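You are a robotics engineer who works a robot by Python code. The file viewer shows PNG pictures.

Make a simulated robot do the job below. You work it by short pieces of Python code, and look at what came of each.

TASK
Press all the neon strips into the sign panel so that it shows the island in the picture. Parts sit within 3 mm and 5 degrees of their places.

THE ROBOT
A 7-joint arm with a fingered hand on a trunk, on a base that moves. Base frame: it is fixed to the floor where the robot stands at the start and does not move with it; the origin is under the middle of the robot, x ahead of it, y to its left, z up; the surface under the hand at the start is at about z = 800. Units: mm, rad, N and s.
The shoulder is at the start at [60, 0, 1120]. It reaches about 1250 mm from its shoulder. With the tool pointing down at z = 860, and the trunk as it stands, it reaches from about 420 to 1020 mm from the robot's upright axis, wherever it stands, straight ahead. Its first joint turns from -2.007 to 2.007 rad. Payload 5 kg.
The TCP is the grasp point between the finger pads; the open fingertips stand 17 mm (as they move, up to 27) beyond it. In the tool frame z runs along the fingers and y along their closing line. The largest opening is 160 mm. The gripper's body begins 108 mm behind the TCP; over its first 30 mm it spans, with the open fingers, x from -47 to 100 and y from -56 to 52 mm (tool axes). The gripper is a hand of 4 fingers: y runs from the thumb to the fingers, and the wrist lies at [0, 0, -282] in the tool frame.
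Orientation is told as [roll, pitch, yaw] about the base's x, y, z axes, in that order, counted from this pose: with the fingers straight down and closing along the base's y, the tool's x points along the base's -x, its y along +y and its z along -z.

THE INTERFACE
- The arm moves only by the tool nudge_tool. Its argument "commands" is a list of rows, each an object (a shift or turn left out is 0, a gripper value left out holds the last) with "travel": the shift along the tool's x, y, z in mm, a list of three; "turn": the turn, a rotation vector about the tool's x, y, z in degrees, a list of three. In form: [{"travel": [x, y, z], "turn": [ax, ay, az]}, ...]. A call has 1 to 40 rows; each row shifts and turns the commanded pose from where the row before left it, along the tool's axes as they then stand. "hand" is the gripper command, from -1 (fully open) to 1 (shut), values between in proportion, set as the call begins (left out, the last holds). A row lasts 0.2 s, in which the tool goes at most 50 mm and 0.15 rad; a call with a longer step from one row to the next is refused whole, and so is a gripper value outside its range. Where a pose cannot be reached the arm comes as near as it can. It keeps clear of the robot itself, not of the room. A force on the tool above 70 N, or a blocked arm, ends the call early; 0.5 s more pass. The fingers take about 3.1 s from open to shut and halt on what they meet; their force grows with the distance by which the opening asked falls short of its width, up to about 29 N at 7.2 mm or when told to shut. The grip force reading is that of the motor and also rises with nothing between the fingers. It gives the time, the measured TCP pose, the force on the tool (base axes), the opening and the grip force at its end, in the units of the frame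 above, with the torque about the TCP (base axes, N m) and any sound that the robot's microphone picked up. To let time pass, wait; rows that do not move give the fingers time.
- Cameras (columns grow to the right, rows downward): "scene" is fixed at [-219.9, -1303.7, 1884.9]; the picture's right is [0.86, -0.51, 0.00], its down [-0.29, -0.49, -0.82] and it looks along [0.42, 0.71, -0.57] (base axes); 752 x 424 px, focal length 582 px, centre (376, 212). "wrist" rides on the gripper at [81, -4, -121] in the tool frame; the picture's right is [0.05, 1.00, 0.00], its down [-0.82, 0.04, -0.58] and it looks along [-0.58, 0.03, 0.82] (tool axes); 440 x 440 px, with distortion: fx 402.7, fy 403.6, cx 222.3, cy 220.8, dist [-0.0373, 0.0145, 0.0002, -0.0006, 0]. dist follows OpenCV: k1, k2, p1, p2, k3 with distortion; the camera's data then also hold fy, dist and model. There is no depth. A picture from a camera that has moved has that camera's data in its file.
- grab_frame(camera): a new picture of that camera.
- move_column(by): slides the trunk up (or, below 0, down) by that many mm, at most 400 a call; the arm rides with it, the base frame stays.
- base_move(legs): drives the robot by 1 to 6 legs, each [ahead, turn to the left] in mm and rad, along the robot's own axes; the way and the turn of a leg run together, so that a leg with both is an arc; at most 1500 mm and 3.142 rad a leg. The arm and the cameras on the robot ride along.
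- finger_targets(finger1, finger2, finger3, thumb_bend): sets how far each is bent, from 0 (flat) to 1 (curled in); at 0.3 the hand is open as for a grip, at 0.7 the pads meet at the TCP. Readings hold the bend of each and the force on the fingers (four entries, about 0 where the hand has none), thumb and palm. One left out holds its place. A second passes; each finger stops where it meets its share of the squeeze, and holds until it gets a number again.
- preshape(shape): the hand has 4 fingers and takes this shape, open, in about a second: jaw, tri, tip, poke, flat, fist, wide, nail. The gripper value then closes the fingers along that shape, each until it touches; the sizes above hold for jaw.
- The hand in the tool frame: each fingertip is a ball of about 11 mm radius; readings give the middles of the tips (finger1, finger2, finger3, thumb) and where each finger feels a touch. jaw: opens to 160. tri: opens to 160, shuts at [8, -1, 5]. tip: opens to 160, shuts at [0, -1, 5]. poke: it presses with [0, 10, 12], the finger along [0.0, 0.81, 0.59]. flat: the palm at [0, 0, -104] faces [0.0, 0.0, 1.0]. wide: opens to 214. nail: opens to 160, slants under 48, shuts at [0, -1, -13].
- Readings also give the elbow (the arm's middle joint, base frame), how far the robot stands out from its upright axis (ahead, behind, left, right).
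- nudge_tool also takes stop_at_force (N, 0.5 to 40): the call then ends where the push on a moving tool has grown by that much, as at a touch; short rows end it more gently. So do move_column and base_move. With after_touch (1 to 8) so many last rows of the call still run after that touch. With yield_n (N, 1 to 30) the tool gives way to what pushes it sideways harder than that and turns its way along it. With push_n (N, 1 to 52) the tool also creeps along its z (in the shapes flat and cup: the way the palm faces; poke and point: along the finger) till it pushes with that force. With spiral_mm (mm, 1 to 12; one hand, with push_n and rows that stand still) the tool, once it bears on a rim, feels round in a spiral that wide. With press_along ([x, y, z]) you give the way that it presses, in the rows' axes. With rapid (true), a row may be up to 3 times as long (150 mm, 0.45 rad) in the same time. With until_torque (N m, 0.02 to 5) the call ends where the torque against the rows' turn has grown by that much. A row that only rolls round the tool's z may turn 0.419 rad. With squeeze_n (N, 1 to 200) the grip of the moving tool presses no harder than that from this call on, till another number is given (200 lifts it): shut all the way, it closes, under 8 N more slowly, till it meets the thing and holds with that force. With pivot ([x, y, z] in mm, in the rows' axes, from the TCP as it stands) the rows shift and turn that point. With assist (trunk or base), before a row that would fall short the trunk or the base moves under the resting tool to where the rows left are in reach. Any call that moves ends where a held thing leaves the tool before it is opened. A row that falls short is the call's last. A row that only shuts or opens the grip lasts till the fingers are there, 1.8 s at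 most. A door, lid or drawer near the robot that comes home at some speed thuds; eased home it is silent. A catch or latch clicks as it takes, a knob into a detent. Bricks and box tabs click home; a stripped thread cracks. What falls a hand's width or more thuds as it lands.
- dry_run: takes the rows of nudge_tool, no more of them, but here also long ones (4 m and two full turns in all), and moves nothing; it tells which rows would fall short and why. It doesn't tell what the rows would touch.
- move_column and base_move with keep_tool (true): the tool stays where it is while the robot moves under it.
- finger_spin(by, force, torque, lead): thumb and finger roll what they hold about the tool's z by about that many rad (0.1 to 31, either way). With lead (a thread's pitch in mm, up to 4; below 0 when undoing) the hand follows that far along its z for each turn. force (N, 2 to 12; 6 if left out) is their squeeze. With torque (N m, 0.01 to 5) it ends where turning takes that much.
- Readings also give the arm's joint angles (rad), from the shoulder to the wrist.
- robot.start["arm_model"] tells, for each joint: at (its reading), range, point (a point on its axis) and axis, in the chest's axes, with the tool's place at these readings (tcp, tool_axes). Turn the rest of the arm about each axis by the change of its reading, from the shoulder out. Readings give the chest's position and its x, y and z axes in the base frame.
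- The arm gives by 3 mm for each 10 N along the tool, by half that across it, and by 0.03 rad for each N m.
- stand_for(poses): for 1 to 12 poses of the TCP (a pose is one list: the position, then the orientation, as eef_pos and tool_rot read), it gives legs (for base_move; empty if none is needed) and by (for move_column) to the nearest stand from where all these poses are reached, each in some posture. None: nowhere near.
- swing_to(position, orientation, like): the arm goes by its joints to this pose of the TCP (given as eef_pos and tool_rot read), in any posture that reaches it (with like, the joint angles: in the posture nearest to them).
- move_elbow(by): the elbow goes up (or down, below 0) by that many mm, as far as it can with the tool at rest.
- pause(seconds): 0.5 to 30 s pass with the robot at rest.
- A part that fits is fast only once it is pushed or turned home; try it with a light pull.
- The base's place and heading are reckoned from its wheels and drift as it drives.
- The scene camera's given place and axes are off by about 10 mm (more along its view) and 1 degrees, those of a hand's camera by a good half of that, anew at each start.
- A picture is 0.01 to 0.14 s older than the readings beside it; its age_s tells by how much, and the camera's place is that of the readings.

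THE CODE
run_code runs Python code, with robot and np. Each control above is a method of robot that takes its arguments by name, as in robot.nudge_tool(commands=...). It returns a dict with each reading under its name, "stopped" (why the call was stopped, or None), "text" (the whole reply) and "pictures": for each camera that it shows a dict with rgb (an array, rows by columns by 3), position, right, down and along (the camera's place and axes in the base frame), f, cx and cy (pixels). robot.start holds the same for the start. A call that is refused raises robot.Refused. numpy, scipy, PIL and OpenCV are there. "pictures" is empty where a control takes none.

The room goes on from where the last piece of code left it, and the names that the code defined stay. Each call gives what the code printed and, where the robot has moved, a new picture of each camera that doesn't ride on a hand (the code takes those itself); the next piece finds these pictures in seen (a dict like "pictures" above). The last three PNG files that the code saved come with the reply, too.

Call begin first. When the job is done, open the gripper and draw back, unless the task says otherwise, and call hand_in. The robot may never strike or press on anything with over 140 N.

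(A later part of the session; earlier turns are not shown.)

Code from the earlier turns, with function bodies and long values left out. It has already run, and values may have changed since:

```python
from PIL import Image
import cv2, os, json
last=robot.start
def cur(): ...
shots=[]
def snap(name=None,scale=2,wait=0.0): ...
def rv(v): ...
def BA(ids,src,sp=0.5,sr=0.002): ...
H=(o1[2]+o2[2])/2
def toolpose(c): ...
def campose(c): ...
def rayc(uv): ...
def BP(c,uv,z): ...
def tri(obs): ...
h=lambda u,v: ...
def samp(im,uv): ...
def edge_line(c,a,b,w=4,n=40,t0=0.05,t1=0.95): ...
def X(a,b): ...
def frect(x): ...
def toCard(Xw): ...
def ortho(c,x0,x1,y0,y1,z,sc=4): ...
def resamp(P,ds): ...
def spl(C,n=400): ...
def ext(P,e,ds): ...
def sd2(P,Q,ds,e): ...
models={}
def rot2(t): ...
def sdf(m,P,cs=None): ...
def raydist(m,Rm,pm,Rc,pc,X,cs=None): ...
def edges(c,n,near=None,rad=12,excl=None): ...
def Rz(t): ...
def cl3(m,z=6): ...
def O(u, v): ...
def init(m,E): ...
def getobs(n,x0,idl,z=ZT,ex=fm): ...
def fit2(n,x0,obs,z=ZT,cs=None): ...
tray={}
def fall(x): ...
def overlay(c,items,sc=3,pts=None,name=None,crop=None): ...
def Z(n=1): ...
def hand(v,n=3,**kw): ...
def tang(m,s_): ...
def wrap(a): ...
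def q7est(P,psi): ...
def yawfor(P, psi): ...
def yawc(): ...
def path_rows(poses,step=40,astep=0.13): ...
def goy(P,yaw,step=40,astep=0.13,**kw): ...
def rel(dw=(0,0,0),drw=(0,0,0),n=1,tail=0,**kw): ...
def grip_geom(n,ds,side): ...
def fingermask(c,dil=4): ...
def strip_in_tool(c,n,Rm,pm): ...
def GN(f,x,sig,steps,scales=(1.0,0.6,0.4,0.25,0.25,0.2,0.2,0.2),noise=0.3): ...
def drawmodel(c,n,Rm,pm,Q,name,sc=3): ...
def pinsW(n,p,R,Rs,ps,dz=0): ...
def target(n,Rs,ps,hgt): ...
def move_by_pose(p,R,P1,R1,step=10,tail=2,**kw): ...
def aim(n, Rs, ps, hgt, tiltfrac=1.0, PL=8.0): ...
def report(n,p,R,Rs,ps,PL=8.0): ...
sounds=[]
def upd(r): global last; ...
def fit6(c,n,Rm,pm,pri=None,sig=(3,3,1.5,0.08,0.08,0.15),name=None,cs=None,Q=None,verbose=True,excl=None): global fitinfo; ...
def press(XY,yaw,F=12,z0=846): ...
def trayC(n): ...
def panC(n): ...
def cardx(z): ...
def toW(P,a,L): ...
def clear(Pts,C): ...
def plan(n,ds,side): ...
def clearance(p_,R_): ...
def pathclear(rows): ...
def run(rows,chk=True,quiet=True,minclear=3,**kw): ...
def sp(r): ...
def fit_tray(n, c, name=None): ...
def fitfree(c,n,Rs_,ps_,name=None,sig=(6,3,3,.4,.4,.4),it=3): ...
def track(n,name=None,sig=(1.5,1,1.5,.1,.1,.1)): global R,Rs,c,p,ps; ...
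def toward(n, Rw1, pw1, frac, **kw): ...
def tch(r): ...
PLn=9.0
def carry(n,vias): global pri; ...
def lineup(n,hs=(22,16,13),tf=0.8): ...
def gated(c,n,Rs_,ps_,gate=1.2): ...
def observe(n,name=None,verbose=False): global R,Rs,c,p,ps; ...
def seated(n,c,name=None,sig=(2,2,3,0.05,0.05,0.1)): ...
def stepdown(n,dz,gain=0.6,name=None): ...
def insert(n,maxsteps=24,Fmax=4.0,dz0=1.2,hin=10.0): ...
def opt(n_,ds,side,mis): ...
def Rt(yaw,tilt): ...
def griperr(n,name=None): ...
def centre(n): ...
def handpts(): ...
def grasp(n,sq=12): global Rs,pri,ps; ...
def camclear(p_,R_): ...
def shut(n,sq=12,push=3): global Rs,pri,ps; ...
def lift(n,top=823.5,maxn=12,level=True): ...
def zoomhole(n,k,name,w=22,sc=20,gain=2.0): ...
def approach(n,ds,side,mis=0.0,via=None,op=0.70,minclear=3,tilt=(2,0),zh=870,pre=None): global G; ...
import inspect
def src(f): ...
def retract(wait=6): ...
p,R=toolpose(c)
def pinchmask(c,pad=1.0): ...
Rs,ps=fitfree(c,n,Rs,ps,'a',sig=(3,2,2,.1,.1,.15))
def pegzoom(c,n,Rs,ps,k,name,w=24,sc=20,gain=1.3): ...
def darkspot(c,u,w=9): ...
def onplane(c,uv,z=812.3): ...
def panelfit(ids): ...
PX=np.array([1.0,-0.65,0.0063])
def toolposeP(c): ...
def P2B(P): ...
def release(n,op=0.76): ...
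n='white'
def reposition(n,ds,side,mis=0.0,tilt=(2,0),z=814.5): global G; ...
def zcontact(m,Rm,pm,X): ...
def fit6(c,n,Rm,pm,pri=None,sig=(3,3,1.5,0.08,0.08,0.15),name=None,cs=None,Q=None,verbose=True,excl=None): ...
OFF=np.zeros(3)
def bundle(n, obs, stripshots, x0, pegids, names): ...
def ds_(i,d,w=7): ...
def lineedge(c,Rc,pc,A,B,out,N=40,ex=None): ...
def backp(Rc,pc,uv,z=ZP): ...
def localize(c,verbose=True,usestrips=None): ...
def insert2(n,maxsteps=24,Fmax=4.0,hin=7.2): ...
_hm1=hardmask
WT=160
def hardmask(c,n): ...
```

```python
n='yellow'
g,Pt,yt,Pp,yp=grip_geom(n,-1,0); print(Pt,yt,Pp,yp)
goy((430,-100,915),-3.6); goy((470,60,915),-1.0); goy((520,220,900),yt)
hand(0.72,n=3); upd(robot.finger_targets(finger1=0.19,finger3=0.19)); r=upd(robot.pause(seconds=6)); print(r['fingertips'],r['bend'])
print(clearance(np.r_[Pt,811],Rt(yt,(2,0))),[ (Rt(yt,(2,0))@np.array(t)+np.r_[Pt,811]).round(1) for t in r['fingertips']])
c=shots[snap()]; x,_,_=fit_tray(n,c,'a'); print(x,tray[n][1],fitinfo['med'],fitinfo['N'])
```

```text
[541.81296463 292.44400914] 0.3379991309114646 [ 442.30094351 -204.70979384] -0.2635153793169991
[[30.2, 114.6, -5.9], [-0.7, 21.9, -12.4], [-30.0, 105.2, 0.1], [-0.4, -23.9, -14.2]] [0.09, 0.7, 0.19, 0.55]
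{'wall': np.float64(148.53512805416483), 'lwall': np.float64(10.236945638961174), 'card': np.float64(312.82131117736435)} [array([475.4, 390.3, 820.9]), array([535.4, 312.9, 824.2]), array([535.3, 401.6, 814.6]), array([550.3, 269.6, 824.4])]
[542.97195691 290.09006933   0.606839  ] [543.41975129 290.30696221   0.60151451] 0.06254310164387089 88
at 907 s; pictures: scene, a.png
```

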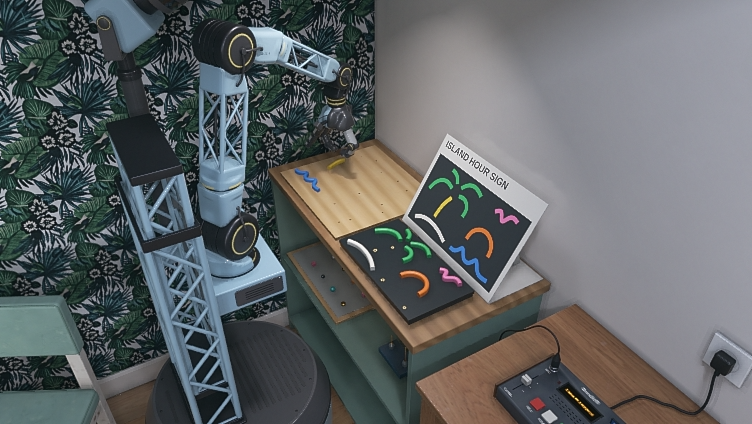

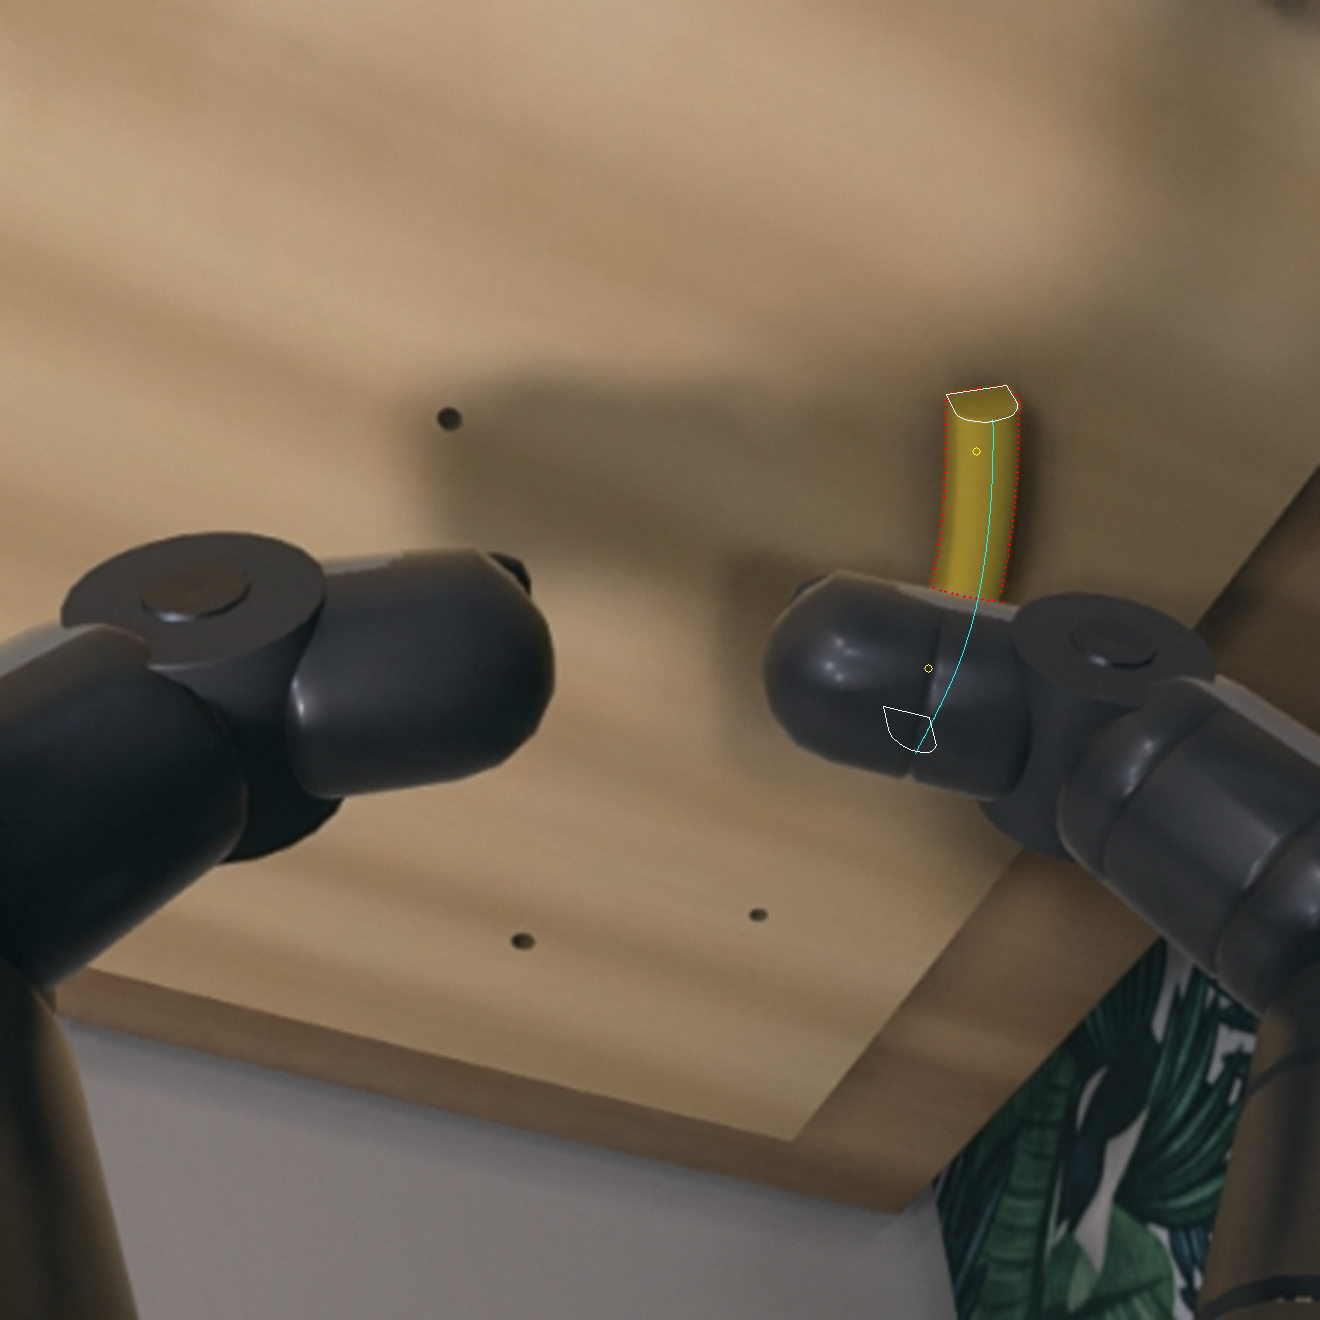

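```python
s=inspect.getsource(approach).replace("    if last['shape']!='nail':","    if pre=='keep': pre=None\n    elif last['shape']!='nail':"); exec(s); app_src=s
iy0=len(shots)-1
approach(n,-1,0,tilt=(2,0),op=0.72,pre='keep'); centre(n); iy1=len(shots)-1; x,_,_=fit_tray(n,shots[iy1],'a'); print(x,fitinfo['med'],fitinfo['b'],last['fingertips'],last['finger forces'])
```

```text
t 910.4 pos [540.9, 293.6, 869.3] rot [0.037, 0.005, 0.342] F [1.0, -0.1, 0.1] T [0.02, 0.0, -0.03] gap 127.5 ff 0.0 stop None
  clear {'wall': 149.0, 'lwall': 8.8, 'card': 261.1} q7 -1.384
tray [543.42  290.307   0.602] [542.931 289.156   0.611] 183 0.07
grip err [ -0.1  -0.9 -25.6] [541.0, 292.3, 827.4] [0.1, -0.03, -0.13] [0.0, 0.0, 0.1, 0.0, 0.0, 0.0] 
grip err [ -0.8   0.7 -16. ] [540.5, 293.2, 820.4] [0.16, 0.1, -0.1] [0.1, 0.0, 0.0, 0.0, 0.1, 0.0] 
grip err [ 0.2 -0.4 -8.5] [539.6, 293.5, 815.4] [0.48, -0.17, -0.17] [0.1, 0.1, 0.0, 0.0, 0.1, 0.0] 
grip err [ 0.5 -0.1 -3.1] {'wall': 151, 'lwall': 9, 'card': 315} -1.374
grip err [ 0.5 -0.1 -3.1] -0.2
[542.89472802 289.68768331   0.61384892] 0.07988087675023217 0.17890375842375625 [[30.2, 114.6, -5.9], [-0.7, 21.9, -12.4], [-30.0, 105.2, 0.1], [-0.4, -23.9, -14.2]] [0.1, 0.1, 0.0, 0.0, 0.1, 0.0]
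at 917 s; pictures: scene, b.png, a.png
```

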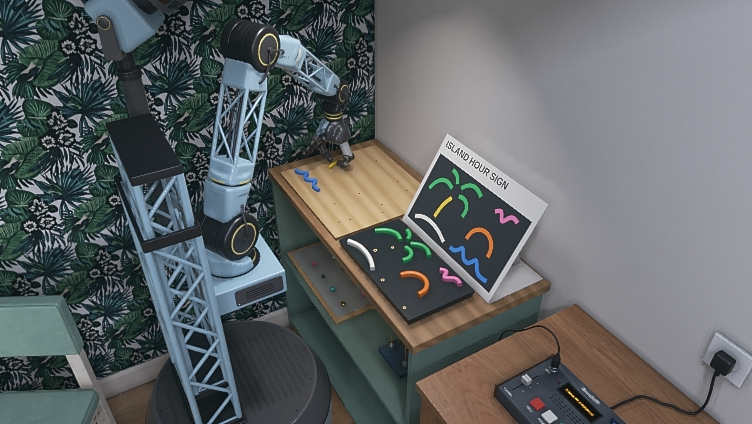

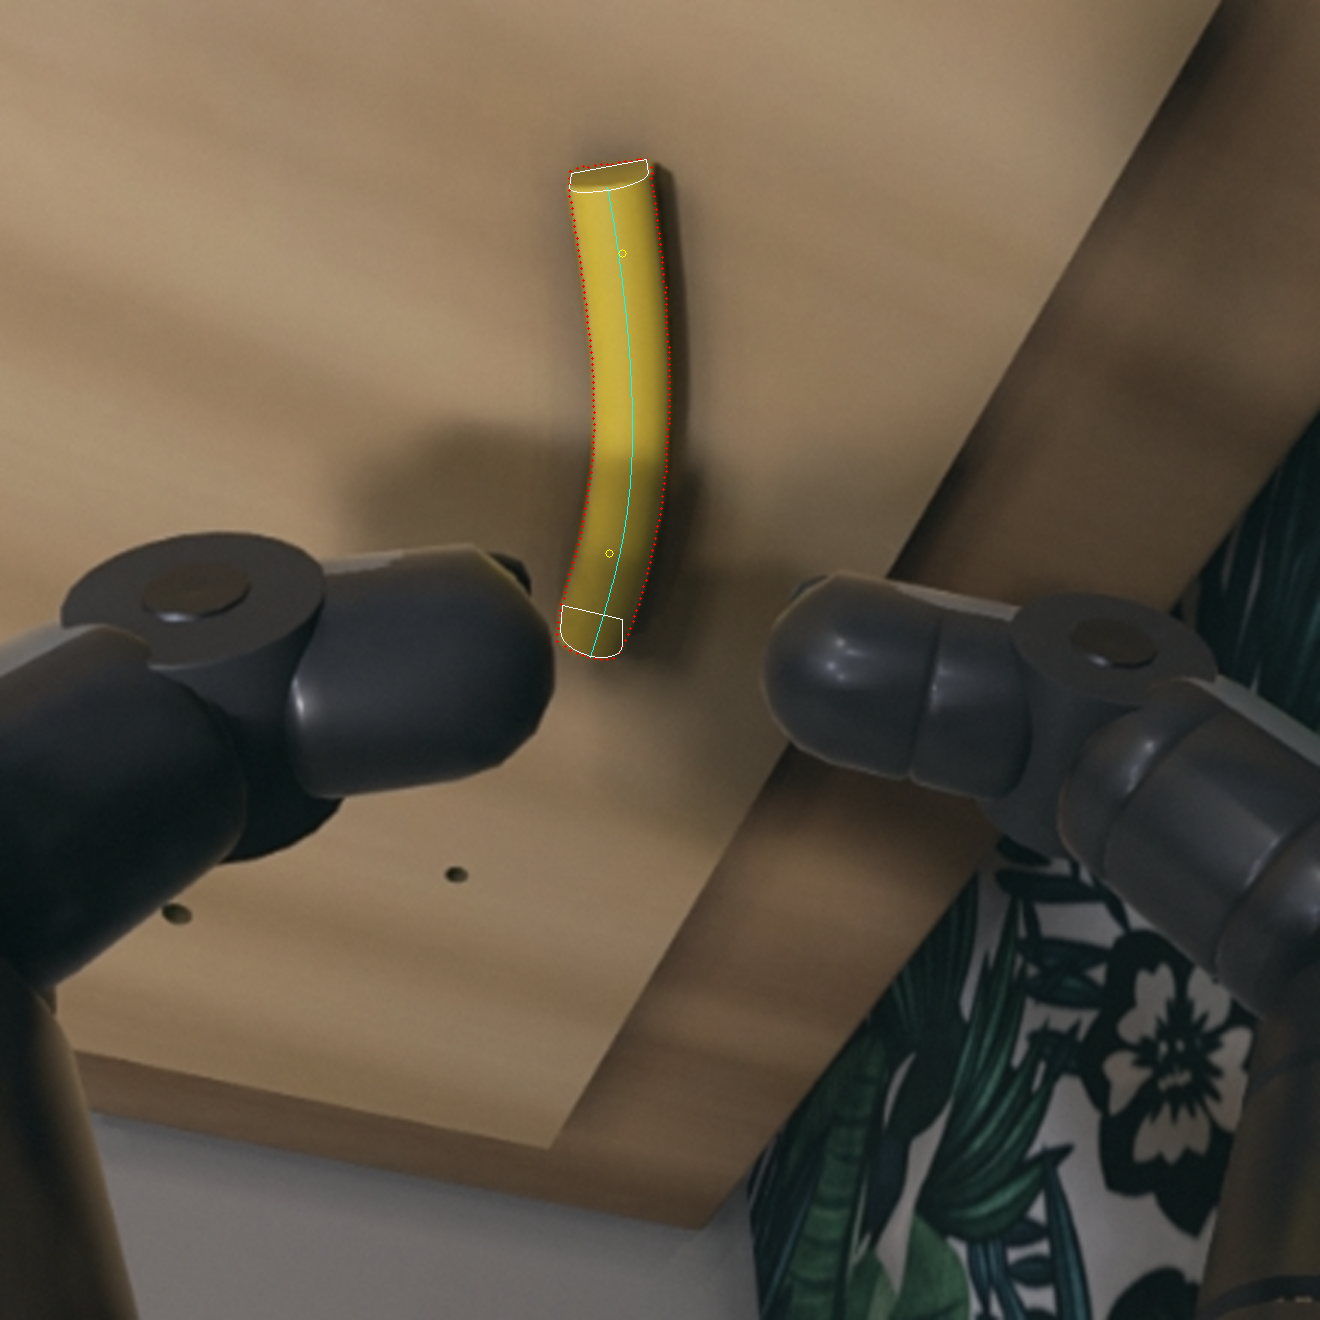

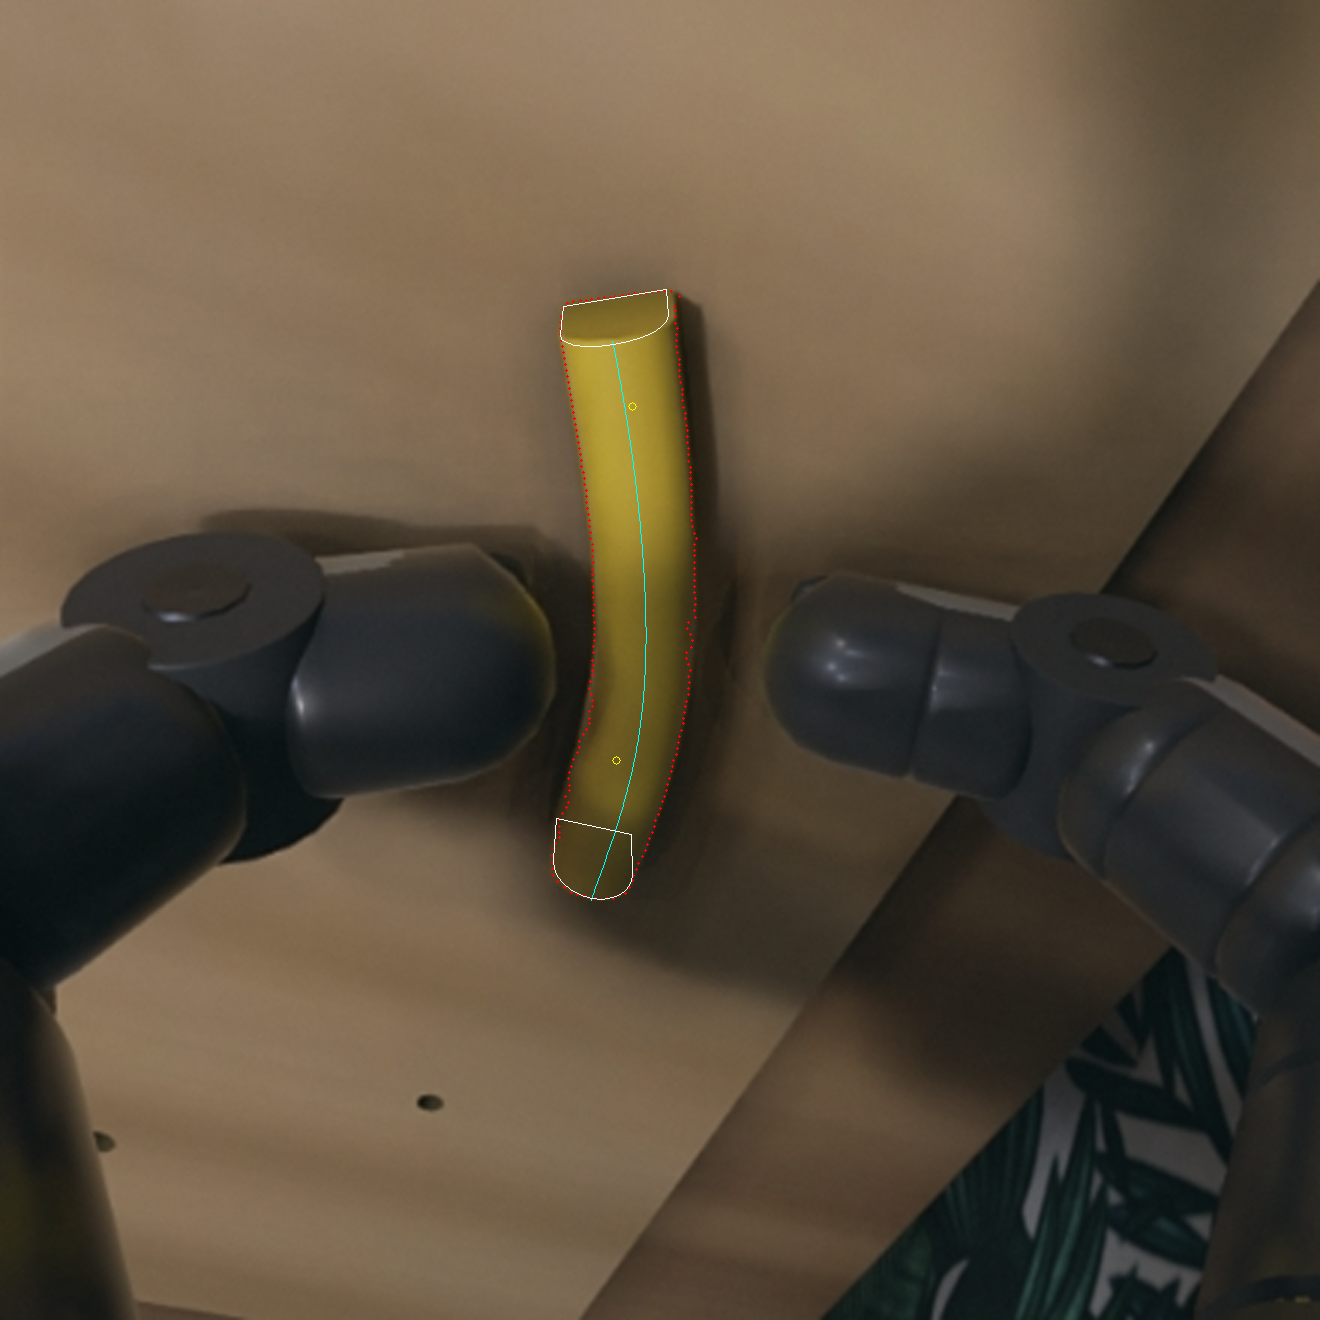

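```python
RET=0.17; tray[n]=(0,x); xy_=x.copy()
shut(n); print(clearance(*cur()))
```

```text
touch [539.9, 293.9, 811.4] [0.5, -0.3, 1.2] [0.1, 0.0, 0.1, 0.0, 1.0, 0.0]  [-, -, -, [-0.4, -24.5, -1.0]]
[540.3, 291.0, 810.6] [0.9, -1.3, 1.2] [0.0, 6.8, 1.1, 0.0, 8.0, 0.0] 7.5 11.8  [-, [0.1, 3.9, -11.0], [-36.9, 128.0, -5.0], [-0.1, -9.1, -9.7]] [0.05, 0.74, 0.08, 0.59]
spare [30.0, 108.3, -2.5] [-30.4, 111.4, -3.8] [0.16, -0.73, 2.42] [0.1, 9.6, 0.1, 0.1, 11.6, 0.0]  [-, [0.1, 3.9, -11.0], -, [0.0, -9.0, -10.7]]
base [[517.6, 282.3, 812.5], [565.9, 298.5, 813.3]] tips [[517.5, 282.9], [565.9, 299.1]] tilt [ 0.4 -4.2] F [0.16, -0.73, 2.42] [0.1, 9.6, 0.1, 0.1, 11.6, 0.0] med 0.1 
{'wall': np.float64(151.46577009356588), 'lwall': np.float64(3.836846206847838), 'card': np.float64(314.01991924153185)}
at 927 s; pictures: scene, a.png
```

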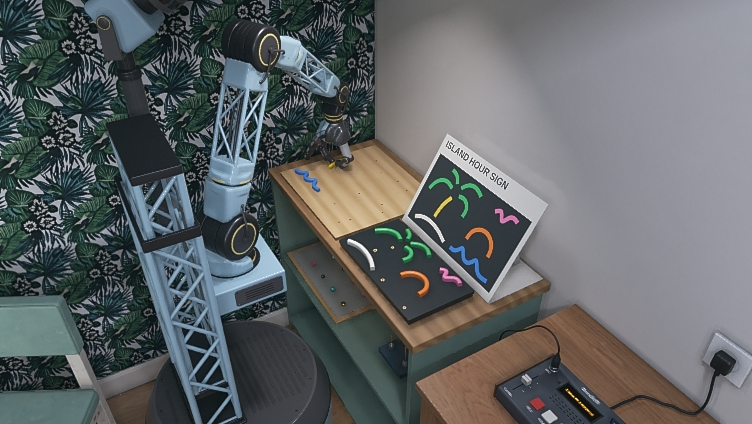

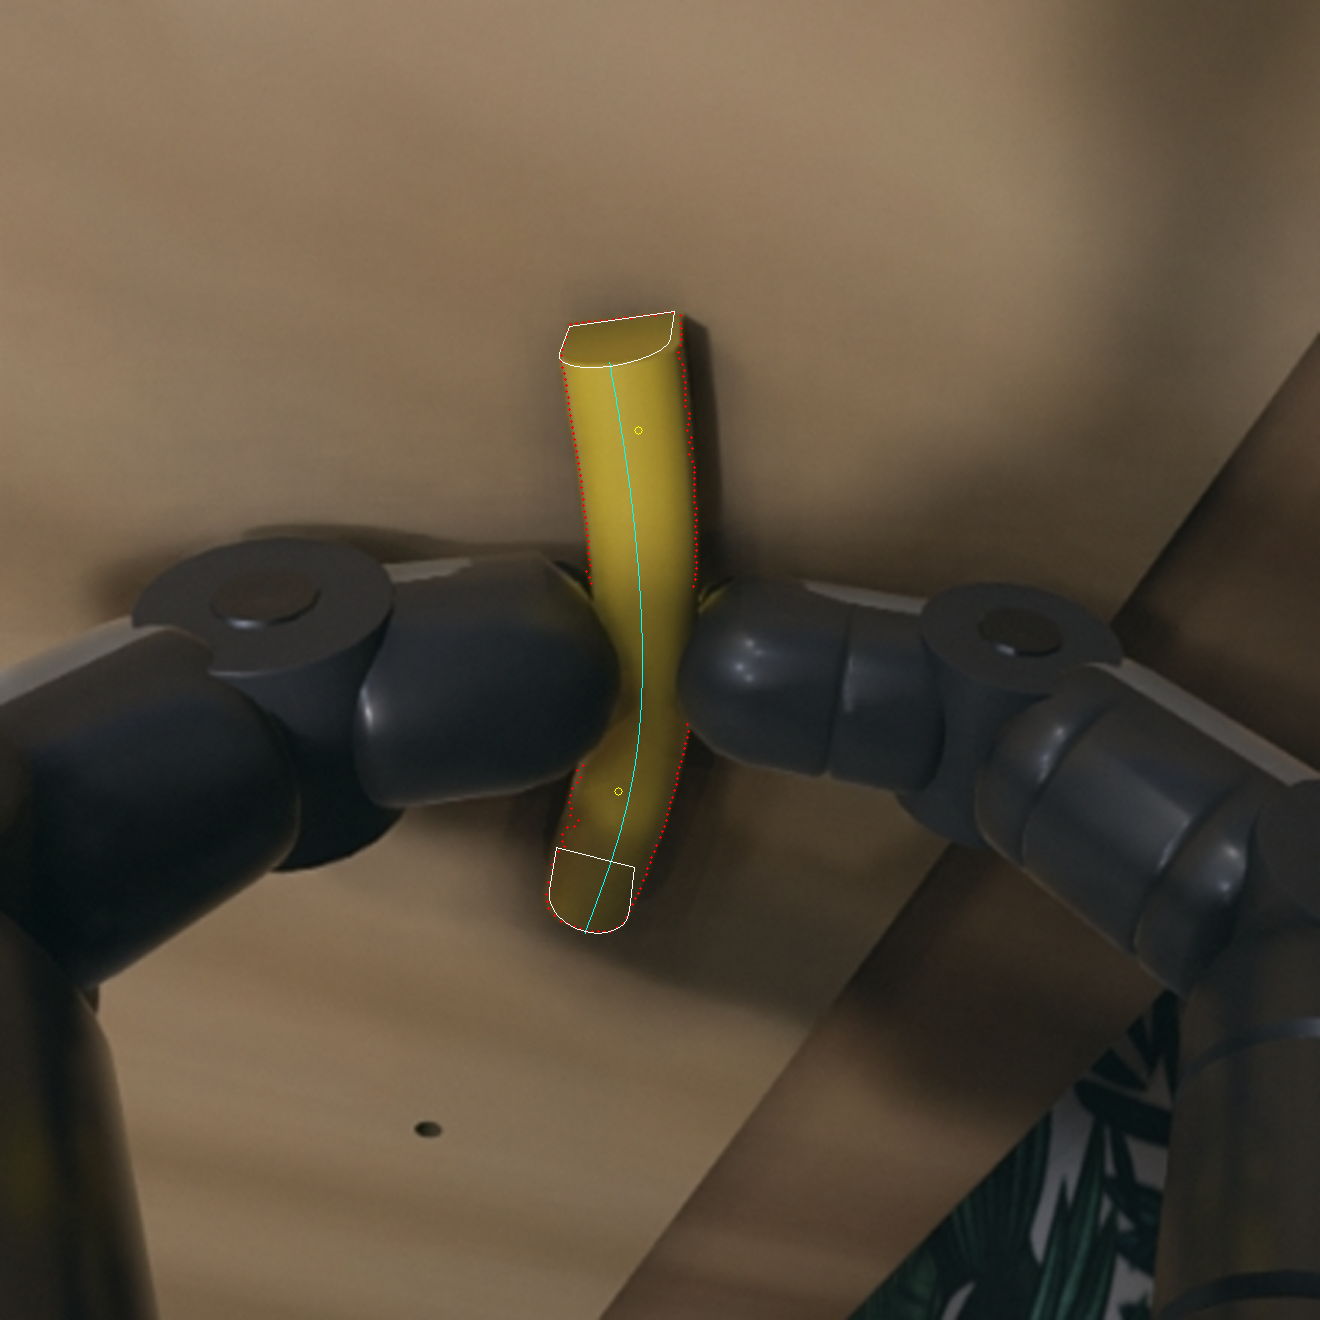

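```python
ok=lift(n,level=False); print(ok,clearance(*cur()))
```

```text
base [[518.1, 281.3, 812.5], [566.3, 297.8, 813.2]] tips [[518.0, 281.8], [566.3, 298.3]] tilt [ 0.3 -3.6] F [-0.09, -0.3, -0.5] [0.1, 9.1, 0.0, 0.0, 9.3, 0.0] med 0.12 
base [[518.4, 280.9, 816.0], [566.7, 297.4, 816.4]] tips [[518.3, 281.4], [566.6, 297.9]] tilt [ 0.7 -3.4] F [-0.05, -0.97, -0.52] [0.0, 8.7, 0.0, 0.0, 9.3, 0.0] med 0.12 
base [[517.2, 280.9, 819.1], [565.5, 297.4, 818.9]] tips [[517.0, 281.4], [565.3, 297.9]] tilt [ 1.4 -3.5] F [-0.11, -0.75, -0.48] [0.0, 8.7, 0.0, 0.0, 9.4, 0.1] med 0.1 
base [[516.2, 281.3, 822.9], [564.6, 297.3, 821.3]] tips [[515.8, 281.7], [564.2, 297.8]] tilt [ 2.9 -3.4] F [-0.09, -0.1, -0.22] [0.1, 9.2, 0.0, 0.0, 9.0, 0.0] med 0.12 
base [[517.3, 282.3, 824.7], [565.7, 298.4, 824.0]] tips [[517.0, 283.0], [565.4, 299.1]] tilt [ 2.5 -5.1] F [-0.1, -0.09, -0.07] [0.1, 9.3, 0.1, 0.0, 9.0, 0.0] med 0.13 
True {'wall': np.float64(150.07139973207904), 'lwall': np.float64(2.8392632023848137), 'card': np.float64(315.44405843622)}
at 934 s; pictures: scene, a.png
```

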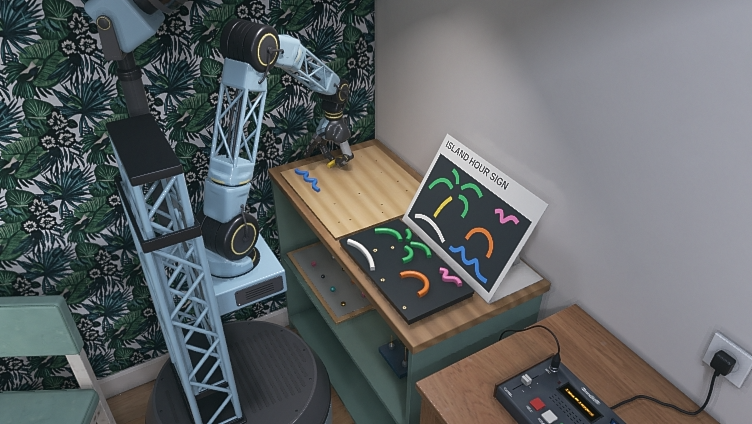

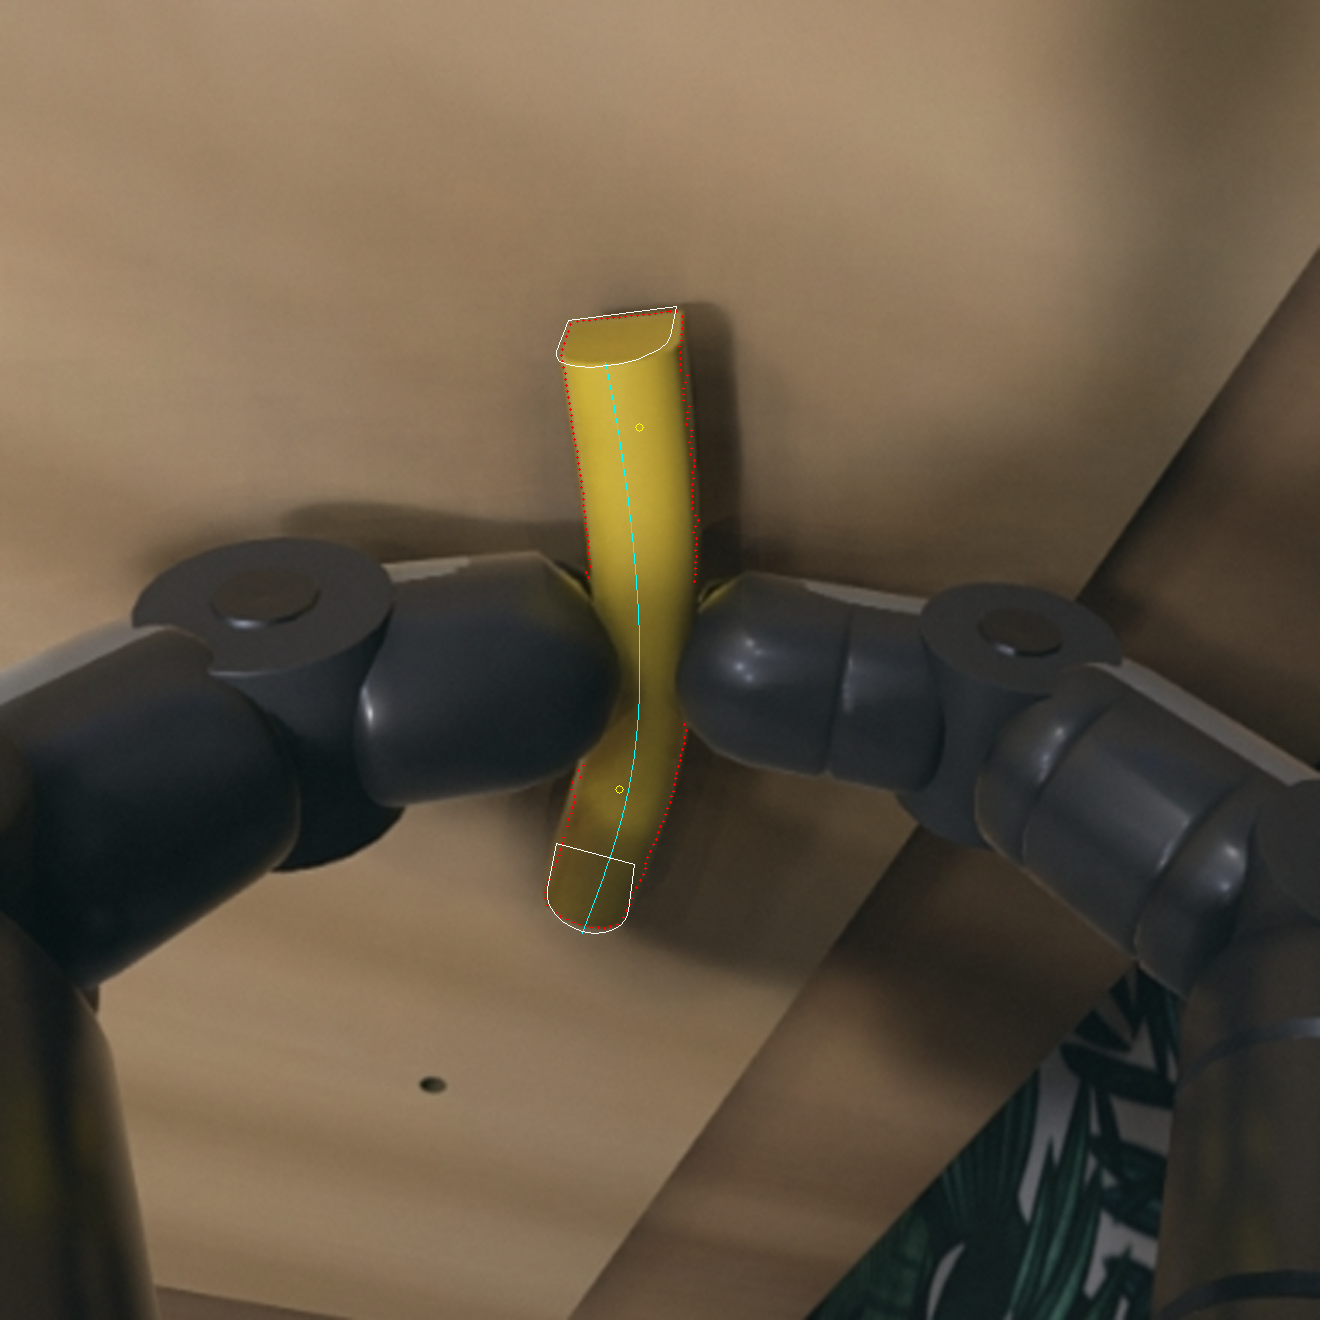

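```python
rel((0,-2,8),n=2); rel((4,-16,12),n=3,tail=3); iy3=snap('b'); rel((0,-30,55),n=4,tail=1); RET=0.0; retract()
OFF=np.zeros(3); pri=(Rs,ps)
goy((480,50,902),0.0,step=25,astep=0.1); goy((440,-150,902),-0.26,step=25,astep=0.1)
P1,R1=aim(n,Rs,ps,40,0.0,PLn); yw=G['yp']+wrap(np.arctan2(-R1[0,1],R1[1,1])-G['yp']); goy(P2B(P1)+[0,0,15],yw+PX[2]); goy(P2B(P1),yw+PX[2],step=10,quiet=False); rel(tail=3)
observe(n,'a',verbose=True)
```

```text
spare [30.0, 125.3, -15.5] [-29.6, 118.2, -10.2] [-0.02, 0.0, -0.18] [0.1, 9.1, 0.1, 0.0, 9.0, 0.0]  [-, [-0.2, 3.7, -9.7], -, [-0.3, -7.8, -10.8]]
t 950.3 pos [443.6, -205.3, 859.4] rot [0.001, -0.003, -0.262] F [-0.1, 0.2, -0.9] T [-0.02, 0.0, 0.01] gap 130.4 ff 8.5 stop None
  clear {'wall': 247.1, 'lwall': 488.4, 'card': 82.5} q7 -1.81
loc [] [('gS', 104), ('gT', 127), ('gR', 33), ('gL', 111)] edge 0 th 0 rms 0.06 d [-0.62 -0.   -0.07] [-0.4 -0.1 -1.1] sd [0.18 0.13 0.21] b 0.2 p [ 442.91 -204.76  859.63]
yellow N 173 med 0.07 bias 0.18 d [-0.53 -0.05  0.74] [1.5 0.7 0.8] sd [0.31 0.04 0.51] [0.5 0.4 0.1] up [-0.021 -0.042 -0.999] pins [[24.7, -2.8, -4.9], [-26.2, -4.6, -3.7]]
z 859.6 err [[0.3, -0.3], [0.0, -1.2]] h [39. 38.] tilt [ 0.4 -2.5] inh [-4.9 -3.7] F [-0.06, 0.08, -0.12] ff [0.0, 8.8, 0.0, 0.0, 8.7] rings 0 N 173 med 0.07 b 0.18
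at 951 s; pictures: scene, b.png, a.png
```

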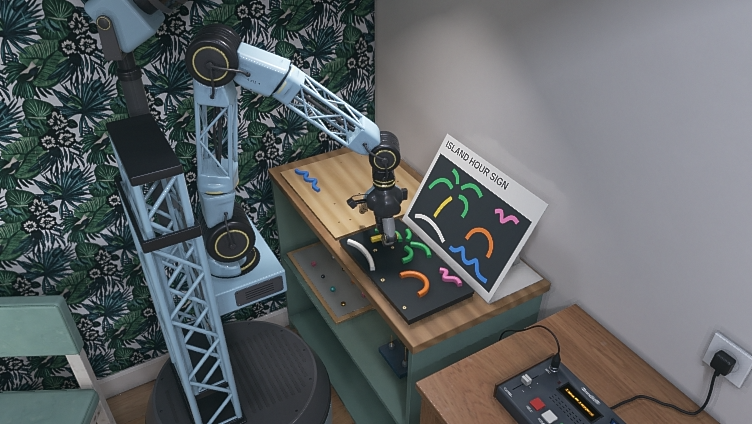

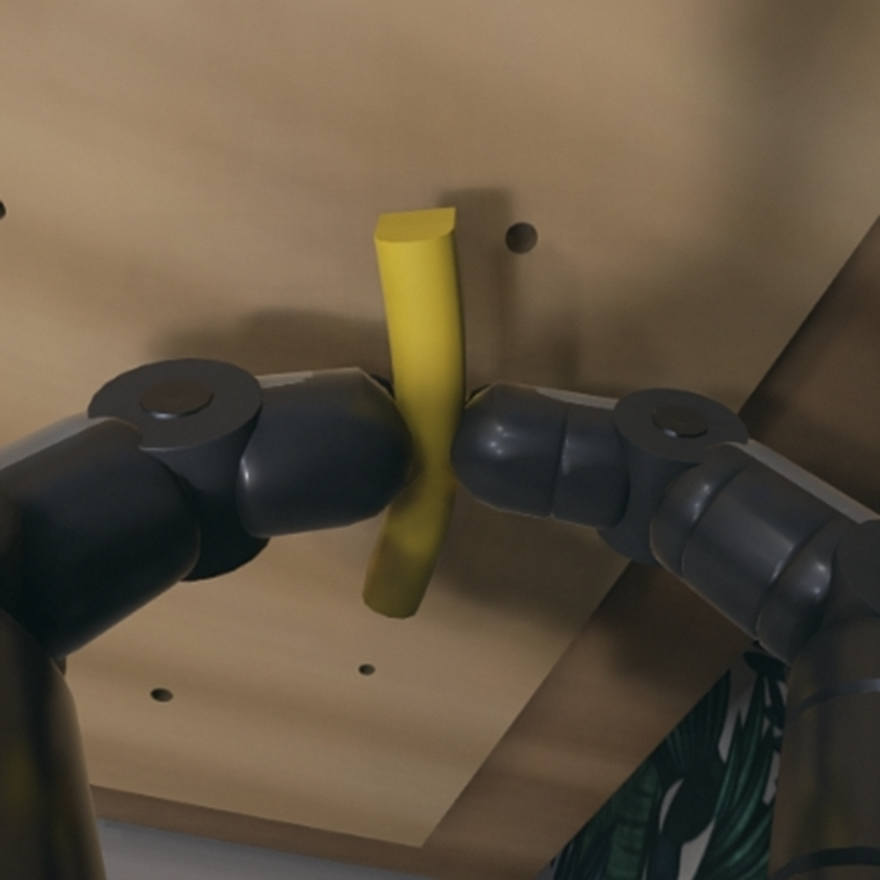

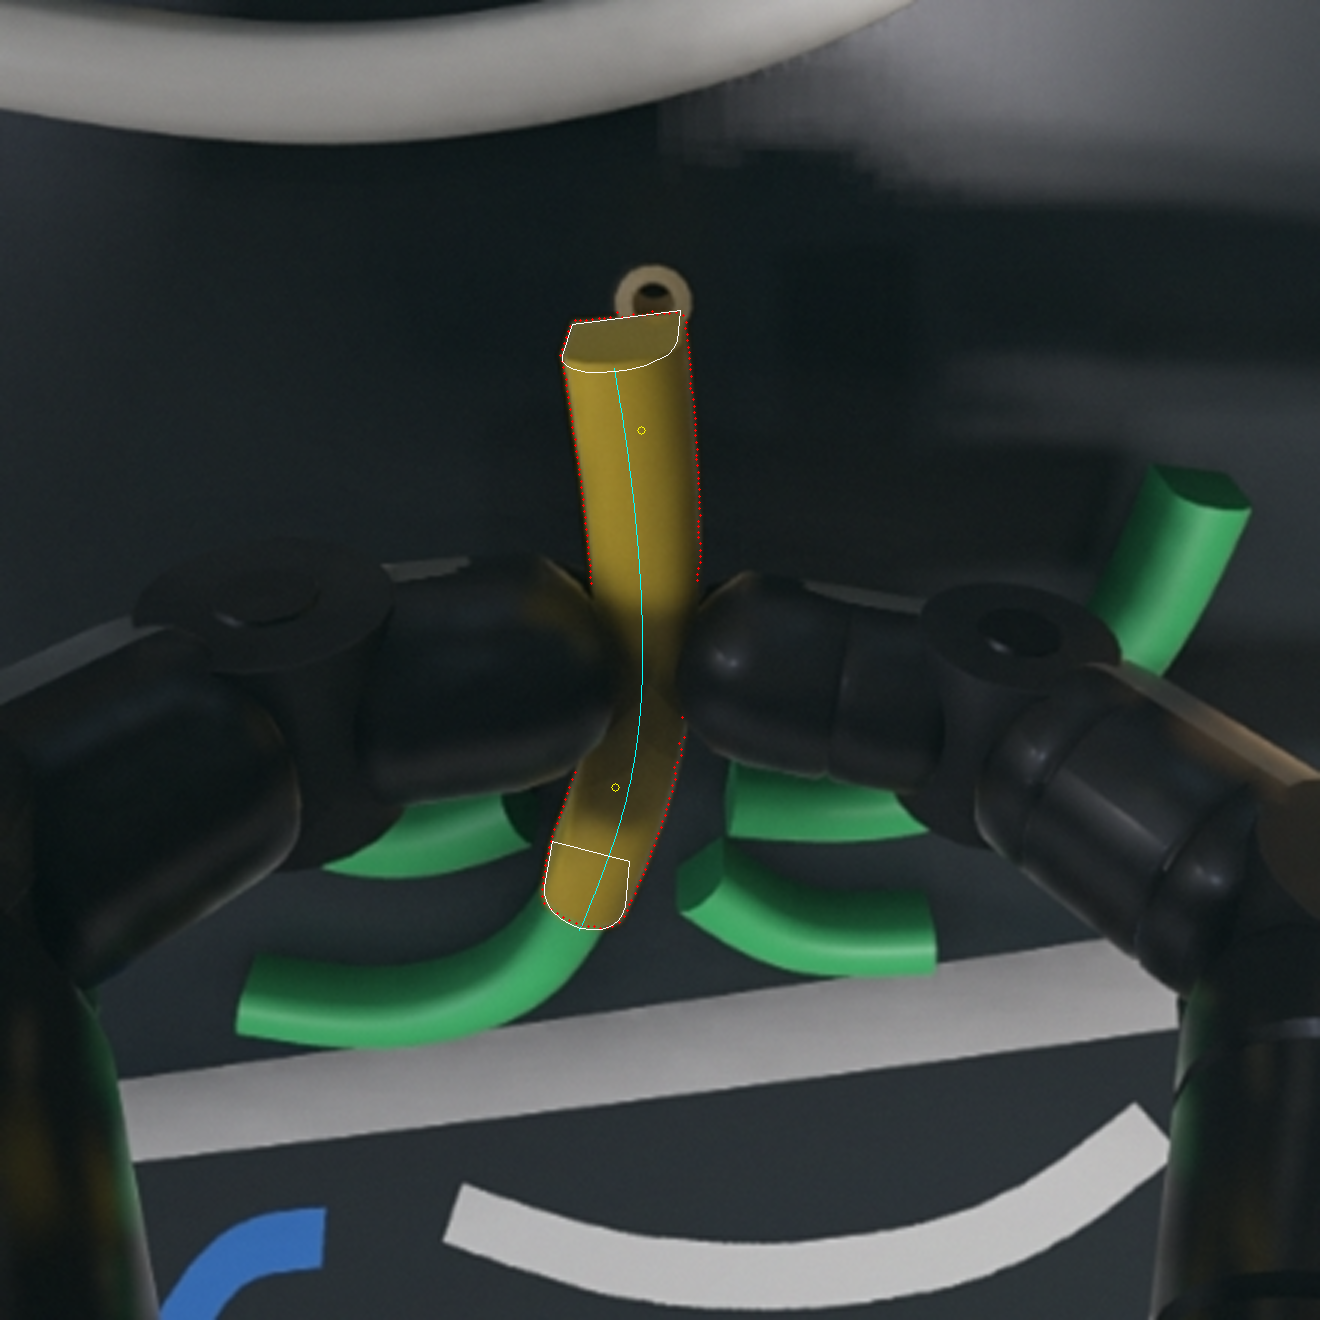

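```python
for i in (iy0+1,iy0+2,iy0+3,iy1,iy1+1,iy1+2,iy1+3):
    x,Rs_,ps_=fit_tray(n,shots[i]); print(i,shots[i]['eef'],x.round(3),(np.c_[models[n]['pins'],[0,0]]@Rs_.T+ps_).round(1).tolist(),fitinfo['med'].round(2),fitinfo['b'].round(2))
obs={iy0:ds_(iy0,dict(a=(449,419),b=(522,941),c=(758,914))),
     iy0+1:ds_(iy0+1,dict(c=(456,874))),
     iy1:ds_(iy1,dict(c=(429,1102)),8),
     iy3:ds_(iy3,dict(b=(242,1042),c=(550,1004)),8)}
obs[iy3]['p0']=darkspot(shots[iy3],np.array([521,237])/2,11)[0]; print(obs[iy3]['p0']*2)
s=inspect.getsource(bundle).replace("        out.append([3*(","        if len(pegids)>1: out.append([3*("); exec(s)
pg=bundle(n,obs,[iy0,iy0+1,iy1],xy_,['p0'],None); print((np.c_[pg-models[n]['pins'][:1],[0]]@Rs.T).round(2))
```

```text
390 [541.  293.9 869.1] [542.923 289.153   0.611] [[24.9, -7.1, 57.3], [-26.1, -8.0, 56.9]] 0.07 0.23
391 [540.1 294.1 837.4] [541.655 289.014   0.612] [[25.0, -5.2, 25.0], [-26.0, -6.1, 24.9]] 0.07 0.24
392 [541.  292.3 827.4] [541.839 289.47    0.611] [[25.1, -3.2, 15.5], [-25.9, -4.1, 15.3]] 0.06 0.22
395 [539.6 293.5 815.4] [542.892 289.687   0.614] [[24.2, -4.0, 2.5], [-26.8, -4.7, 2.4]] 0.08 0.18
396 [539.1 293.  809.4] [542.227 290.133   0.603] [[23.2, -3.5, -2.1], [-27.8, -4.8, -2.1]] 0.11 0.26
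397 [539.1 293.  809.4] [542.189 290.103   0.604] [[23.2, -3.5, -2.1], [-27.7, -4.8, -2.2]] 0.12 0.24
398 [539.9 292.9 810.4] [542.536 289.281   0.613] [[23.4, -3.8, -2.1], [-27.6, -4.6, -2.2]] 0.12 0.2
[516.03545215 238.64290638]
rms 0.14 bias 0.18 xs [542.66  289.644   0.612] pegs [[-24.29, 6.4]] model [[-24.46, 7.21], [24.46, -7.21]]
[[ 1.345e-01 -9.610e-02 -8.911e-01 -2.000e-04  1.000e-03  6.000e-04]
 [-6.900e-03  6.278e-01 -8.016e-01 -5.000e-04 -1.000e-04  5.000e-04]
 [-2.469e-01 -4.470e-02  4.900e-03 -1.000e-03 -6.000e-04 -1.300e-03]
 [ 1.473e-01 -4.685e-01 -8.210e-02 -2.000e-04 -1.000e-04 -3.000e-04]]
[[-0.36 -0.75  0.04]]
at 951 s; pictures: none, as the robot has not moved
```

```python
_,Rg_,pg_=fit_tray(n,shots[iy1+3]); pri=(Rg_,pg_+[0.1,0,0.1])
SIG=(2,1.5,0.12,.08,.08,.1)
s=inspect.getsource(observe).replace("sig=(2,1.5,0.8,.08,.08,.1)","sig=SIG"); exec(s)
Rs,ps=pri; Rs,ps=fit6(c,n,Rs,ps,pri=pri,sig=SIG); observe(n,'a',verbose=True)
im=Image.open('a.png').crop((480,250,780,970)).resize((600,1440),Image.LANCZOS); im.save('a.png')
```

```text
yellow N 195 med 0.07 bias 0.34 d [-0.3   0.04 -0.01] [-4.4 -0.   1. ] sd [0.11 0.03 0.12] [0.5 0.3 0.1] up [ 0.003 -0.046 -0.999] pins [[23.2, -2.8, -1.7], [-27.7, -4.6, -1.8]]
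loc [] [('gS', 105), ('gT', 127), ('gR', 33), ('gL', 111)] edge 0 th 0 rms 0.06 d [-0.61 -0.01 -0.06] [-0.4 -0.2 -1.2] sd [0.18 0.13 0.21] b 0.2 p [ 442.92 -204.76  859.64]
yellow N 174 med 0.06 bias 0.34 d [-0.31  0.05 -0.  ] [-4.3  0.1  1. ] sd [0.11 0.04 0.12] [0.5 0.3 0.1] up [ 0.002 -0.045 -0.999] pins [[23.3, -2.8, -1.7], [-27.7, -4.6, -1.8]]
z 859.6 err [[1.9, -0.8], [1.7, -1.5]] h [35.9 36.1] tilt [-0.9 -2.3] inh [-1.7 -1.8] F [-0.06, 0.08, -0.12] ff [0.0, 8.8, 0.0, 0.0, 8.7] rings 0 N 174 med 0.06 b 0.34
at 951 s; pictures: a.png
```

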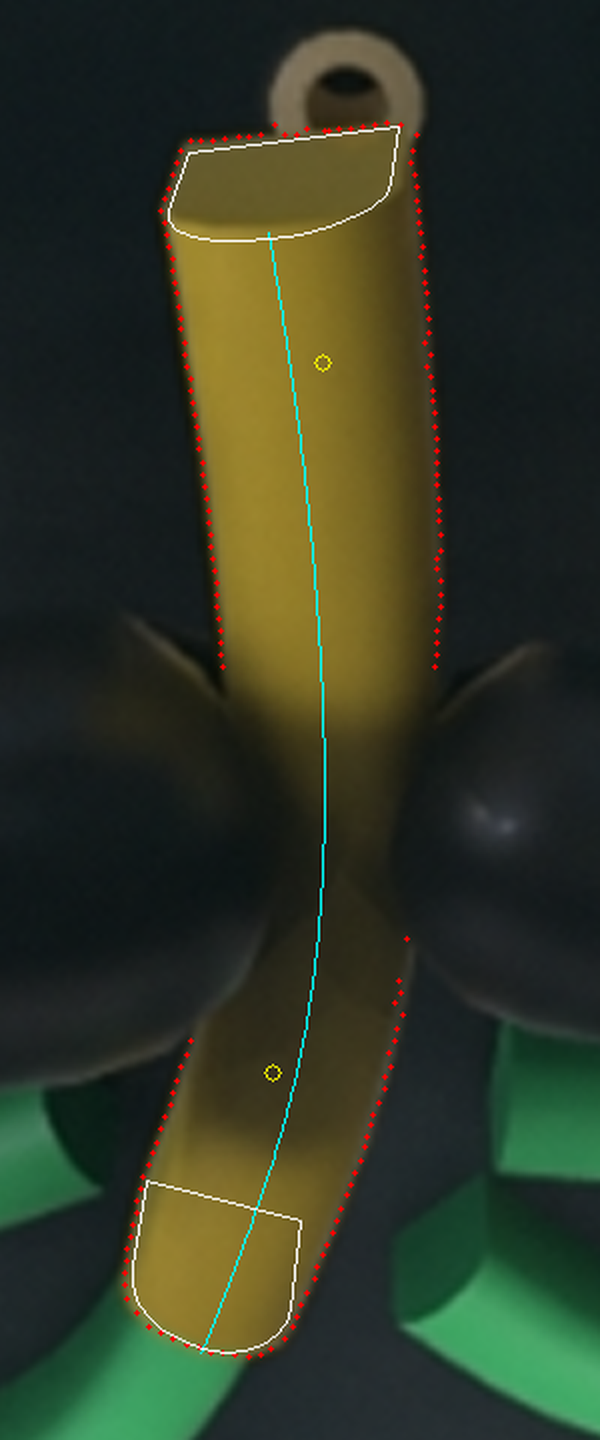

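```python
retract(4); observe(n,'a'); lineup(n,tf=0.75); print([(R@np.array(t)+p).round(1).tolist() for t in last['fingertips']])
```

```text
spare [30.1, 125.4, -16.3] [-29.8, 123.9, -14.2] [-0.1, 0.0, -0.07] [0.0, 8.8, 0.1, 0.0, 8.7, 0.0]  [-, [0.0, 3.7, -9.9], -, [-0.5, -7.9, -11.0]]
z 859.6 err [[2.0, -0.8], [1.7, -1.5]] h [35.9 36. ] tilt [-0.9 -2.3] inh [-1.7 -1.8] F [-0.1, 0.0, -0.07] ff [0.0, 8.8, 0.1, 0.0, 8.7] rings 0 N 173 med 0.06 b 0.34 
z 844.2 err [[-0.6, -0.6], [-0.5, -0.3]] h [20.6 20.9] tilt [-0.5 -0.5] inh [-1.7 -1.9] F [0.27, -0.08, -0.32] ff [0.0, 9.0, 0.1, 0.0, 8.6] rings 0 N 176 med 0.06 b 0.35 
z 840.1 err [[0.2, 0.1], [0.1, -0.1]] h [16.6 16.5] tilt [-0.1 -0.7] inh [-1.7 -1.9] F [-0.3, -0.16, -0.13] ff [0.0, 8.9, 0.1, 0.1, 8.6] rings 0 N 177 med 0.06 b 0.36 
z 836.1 err [[0.0, 0.0], [0.0, -0.1]] h [12.6 12.5] tilt [-0.  -0.6] inh [-1.7 -1.9] F [0.22, 0.08, -0.18] ff [0.0, 8.9, 0.0, 0.1, 8.6] rings 0 N 179 med 0.06 b 0.35 
[[444.0, -74.1, 849.0], [444.0, -191.1, 847.5], [501.5, -90.7, 846.5], [437.1, -219.1, 851.8]]
at 960 s; pictures: scene, a.png
```

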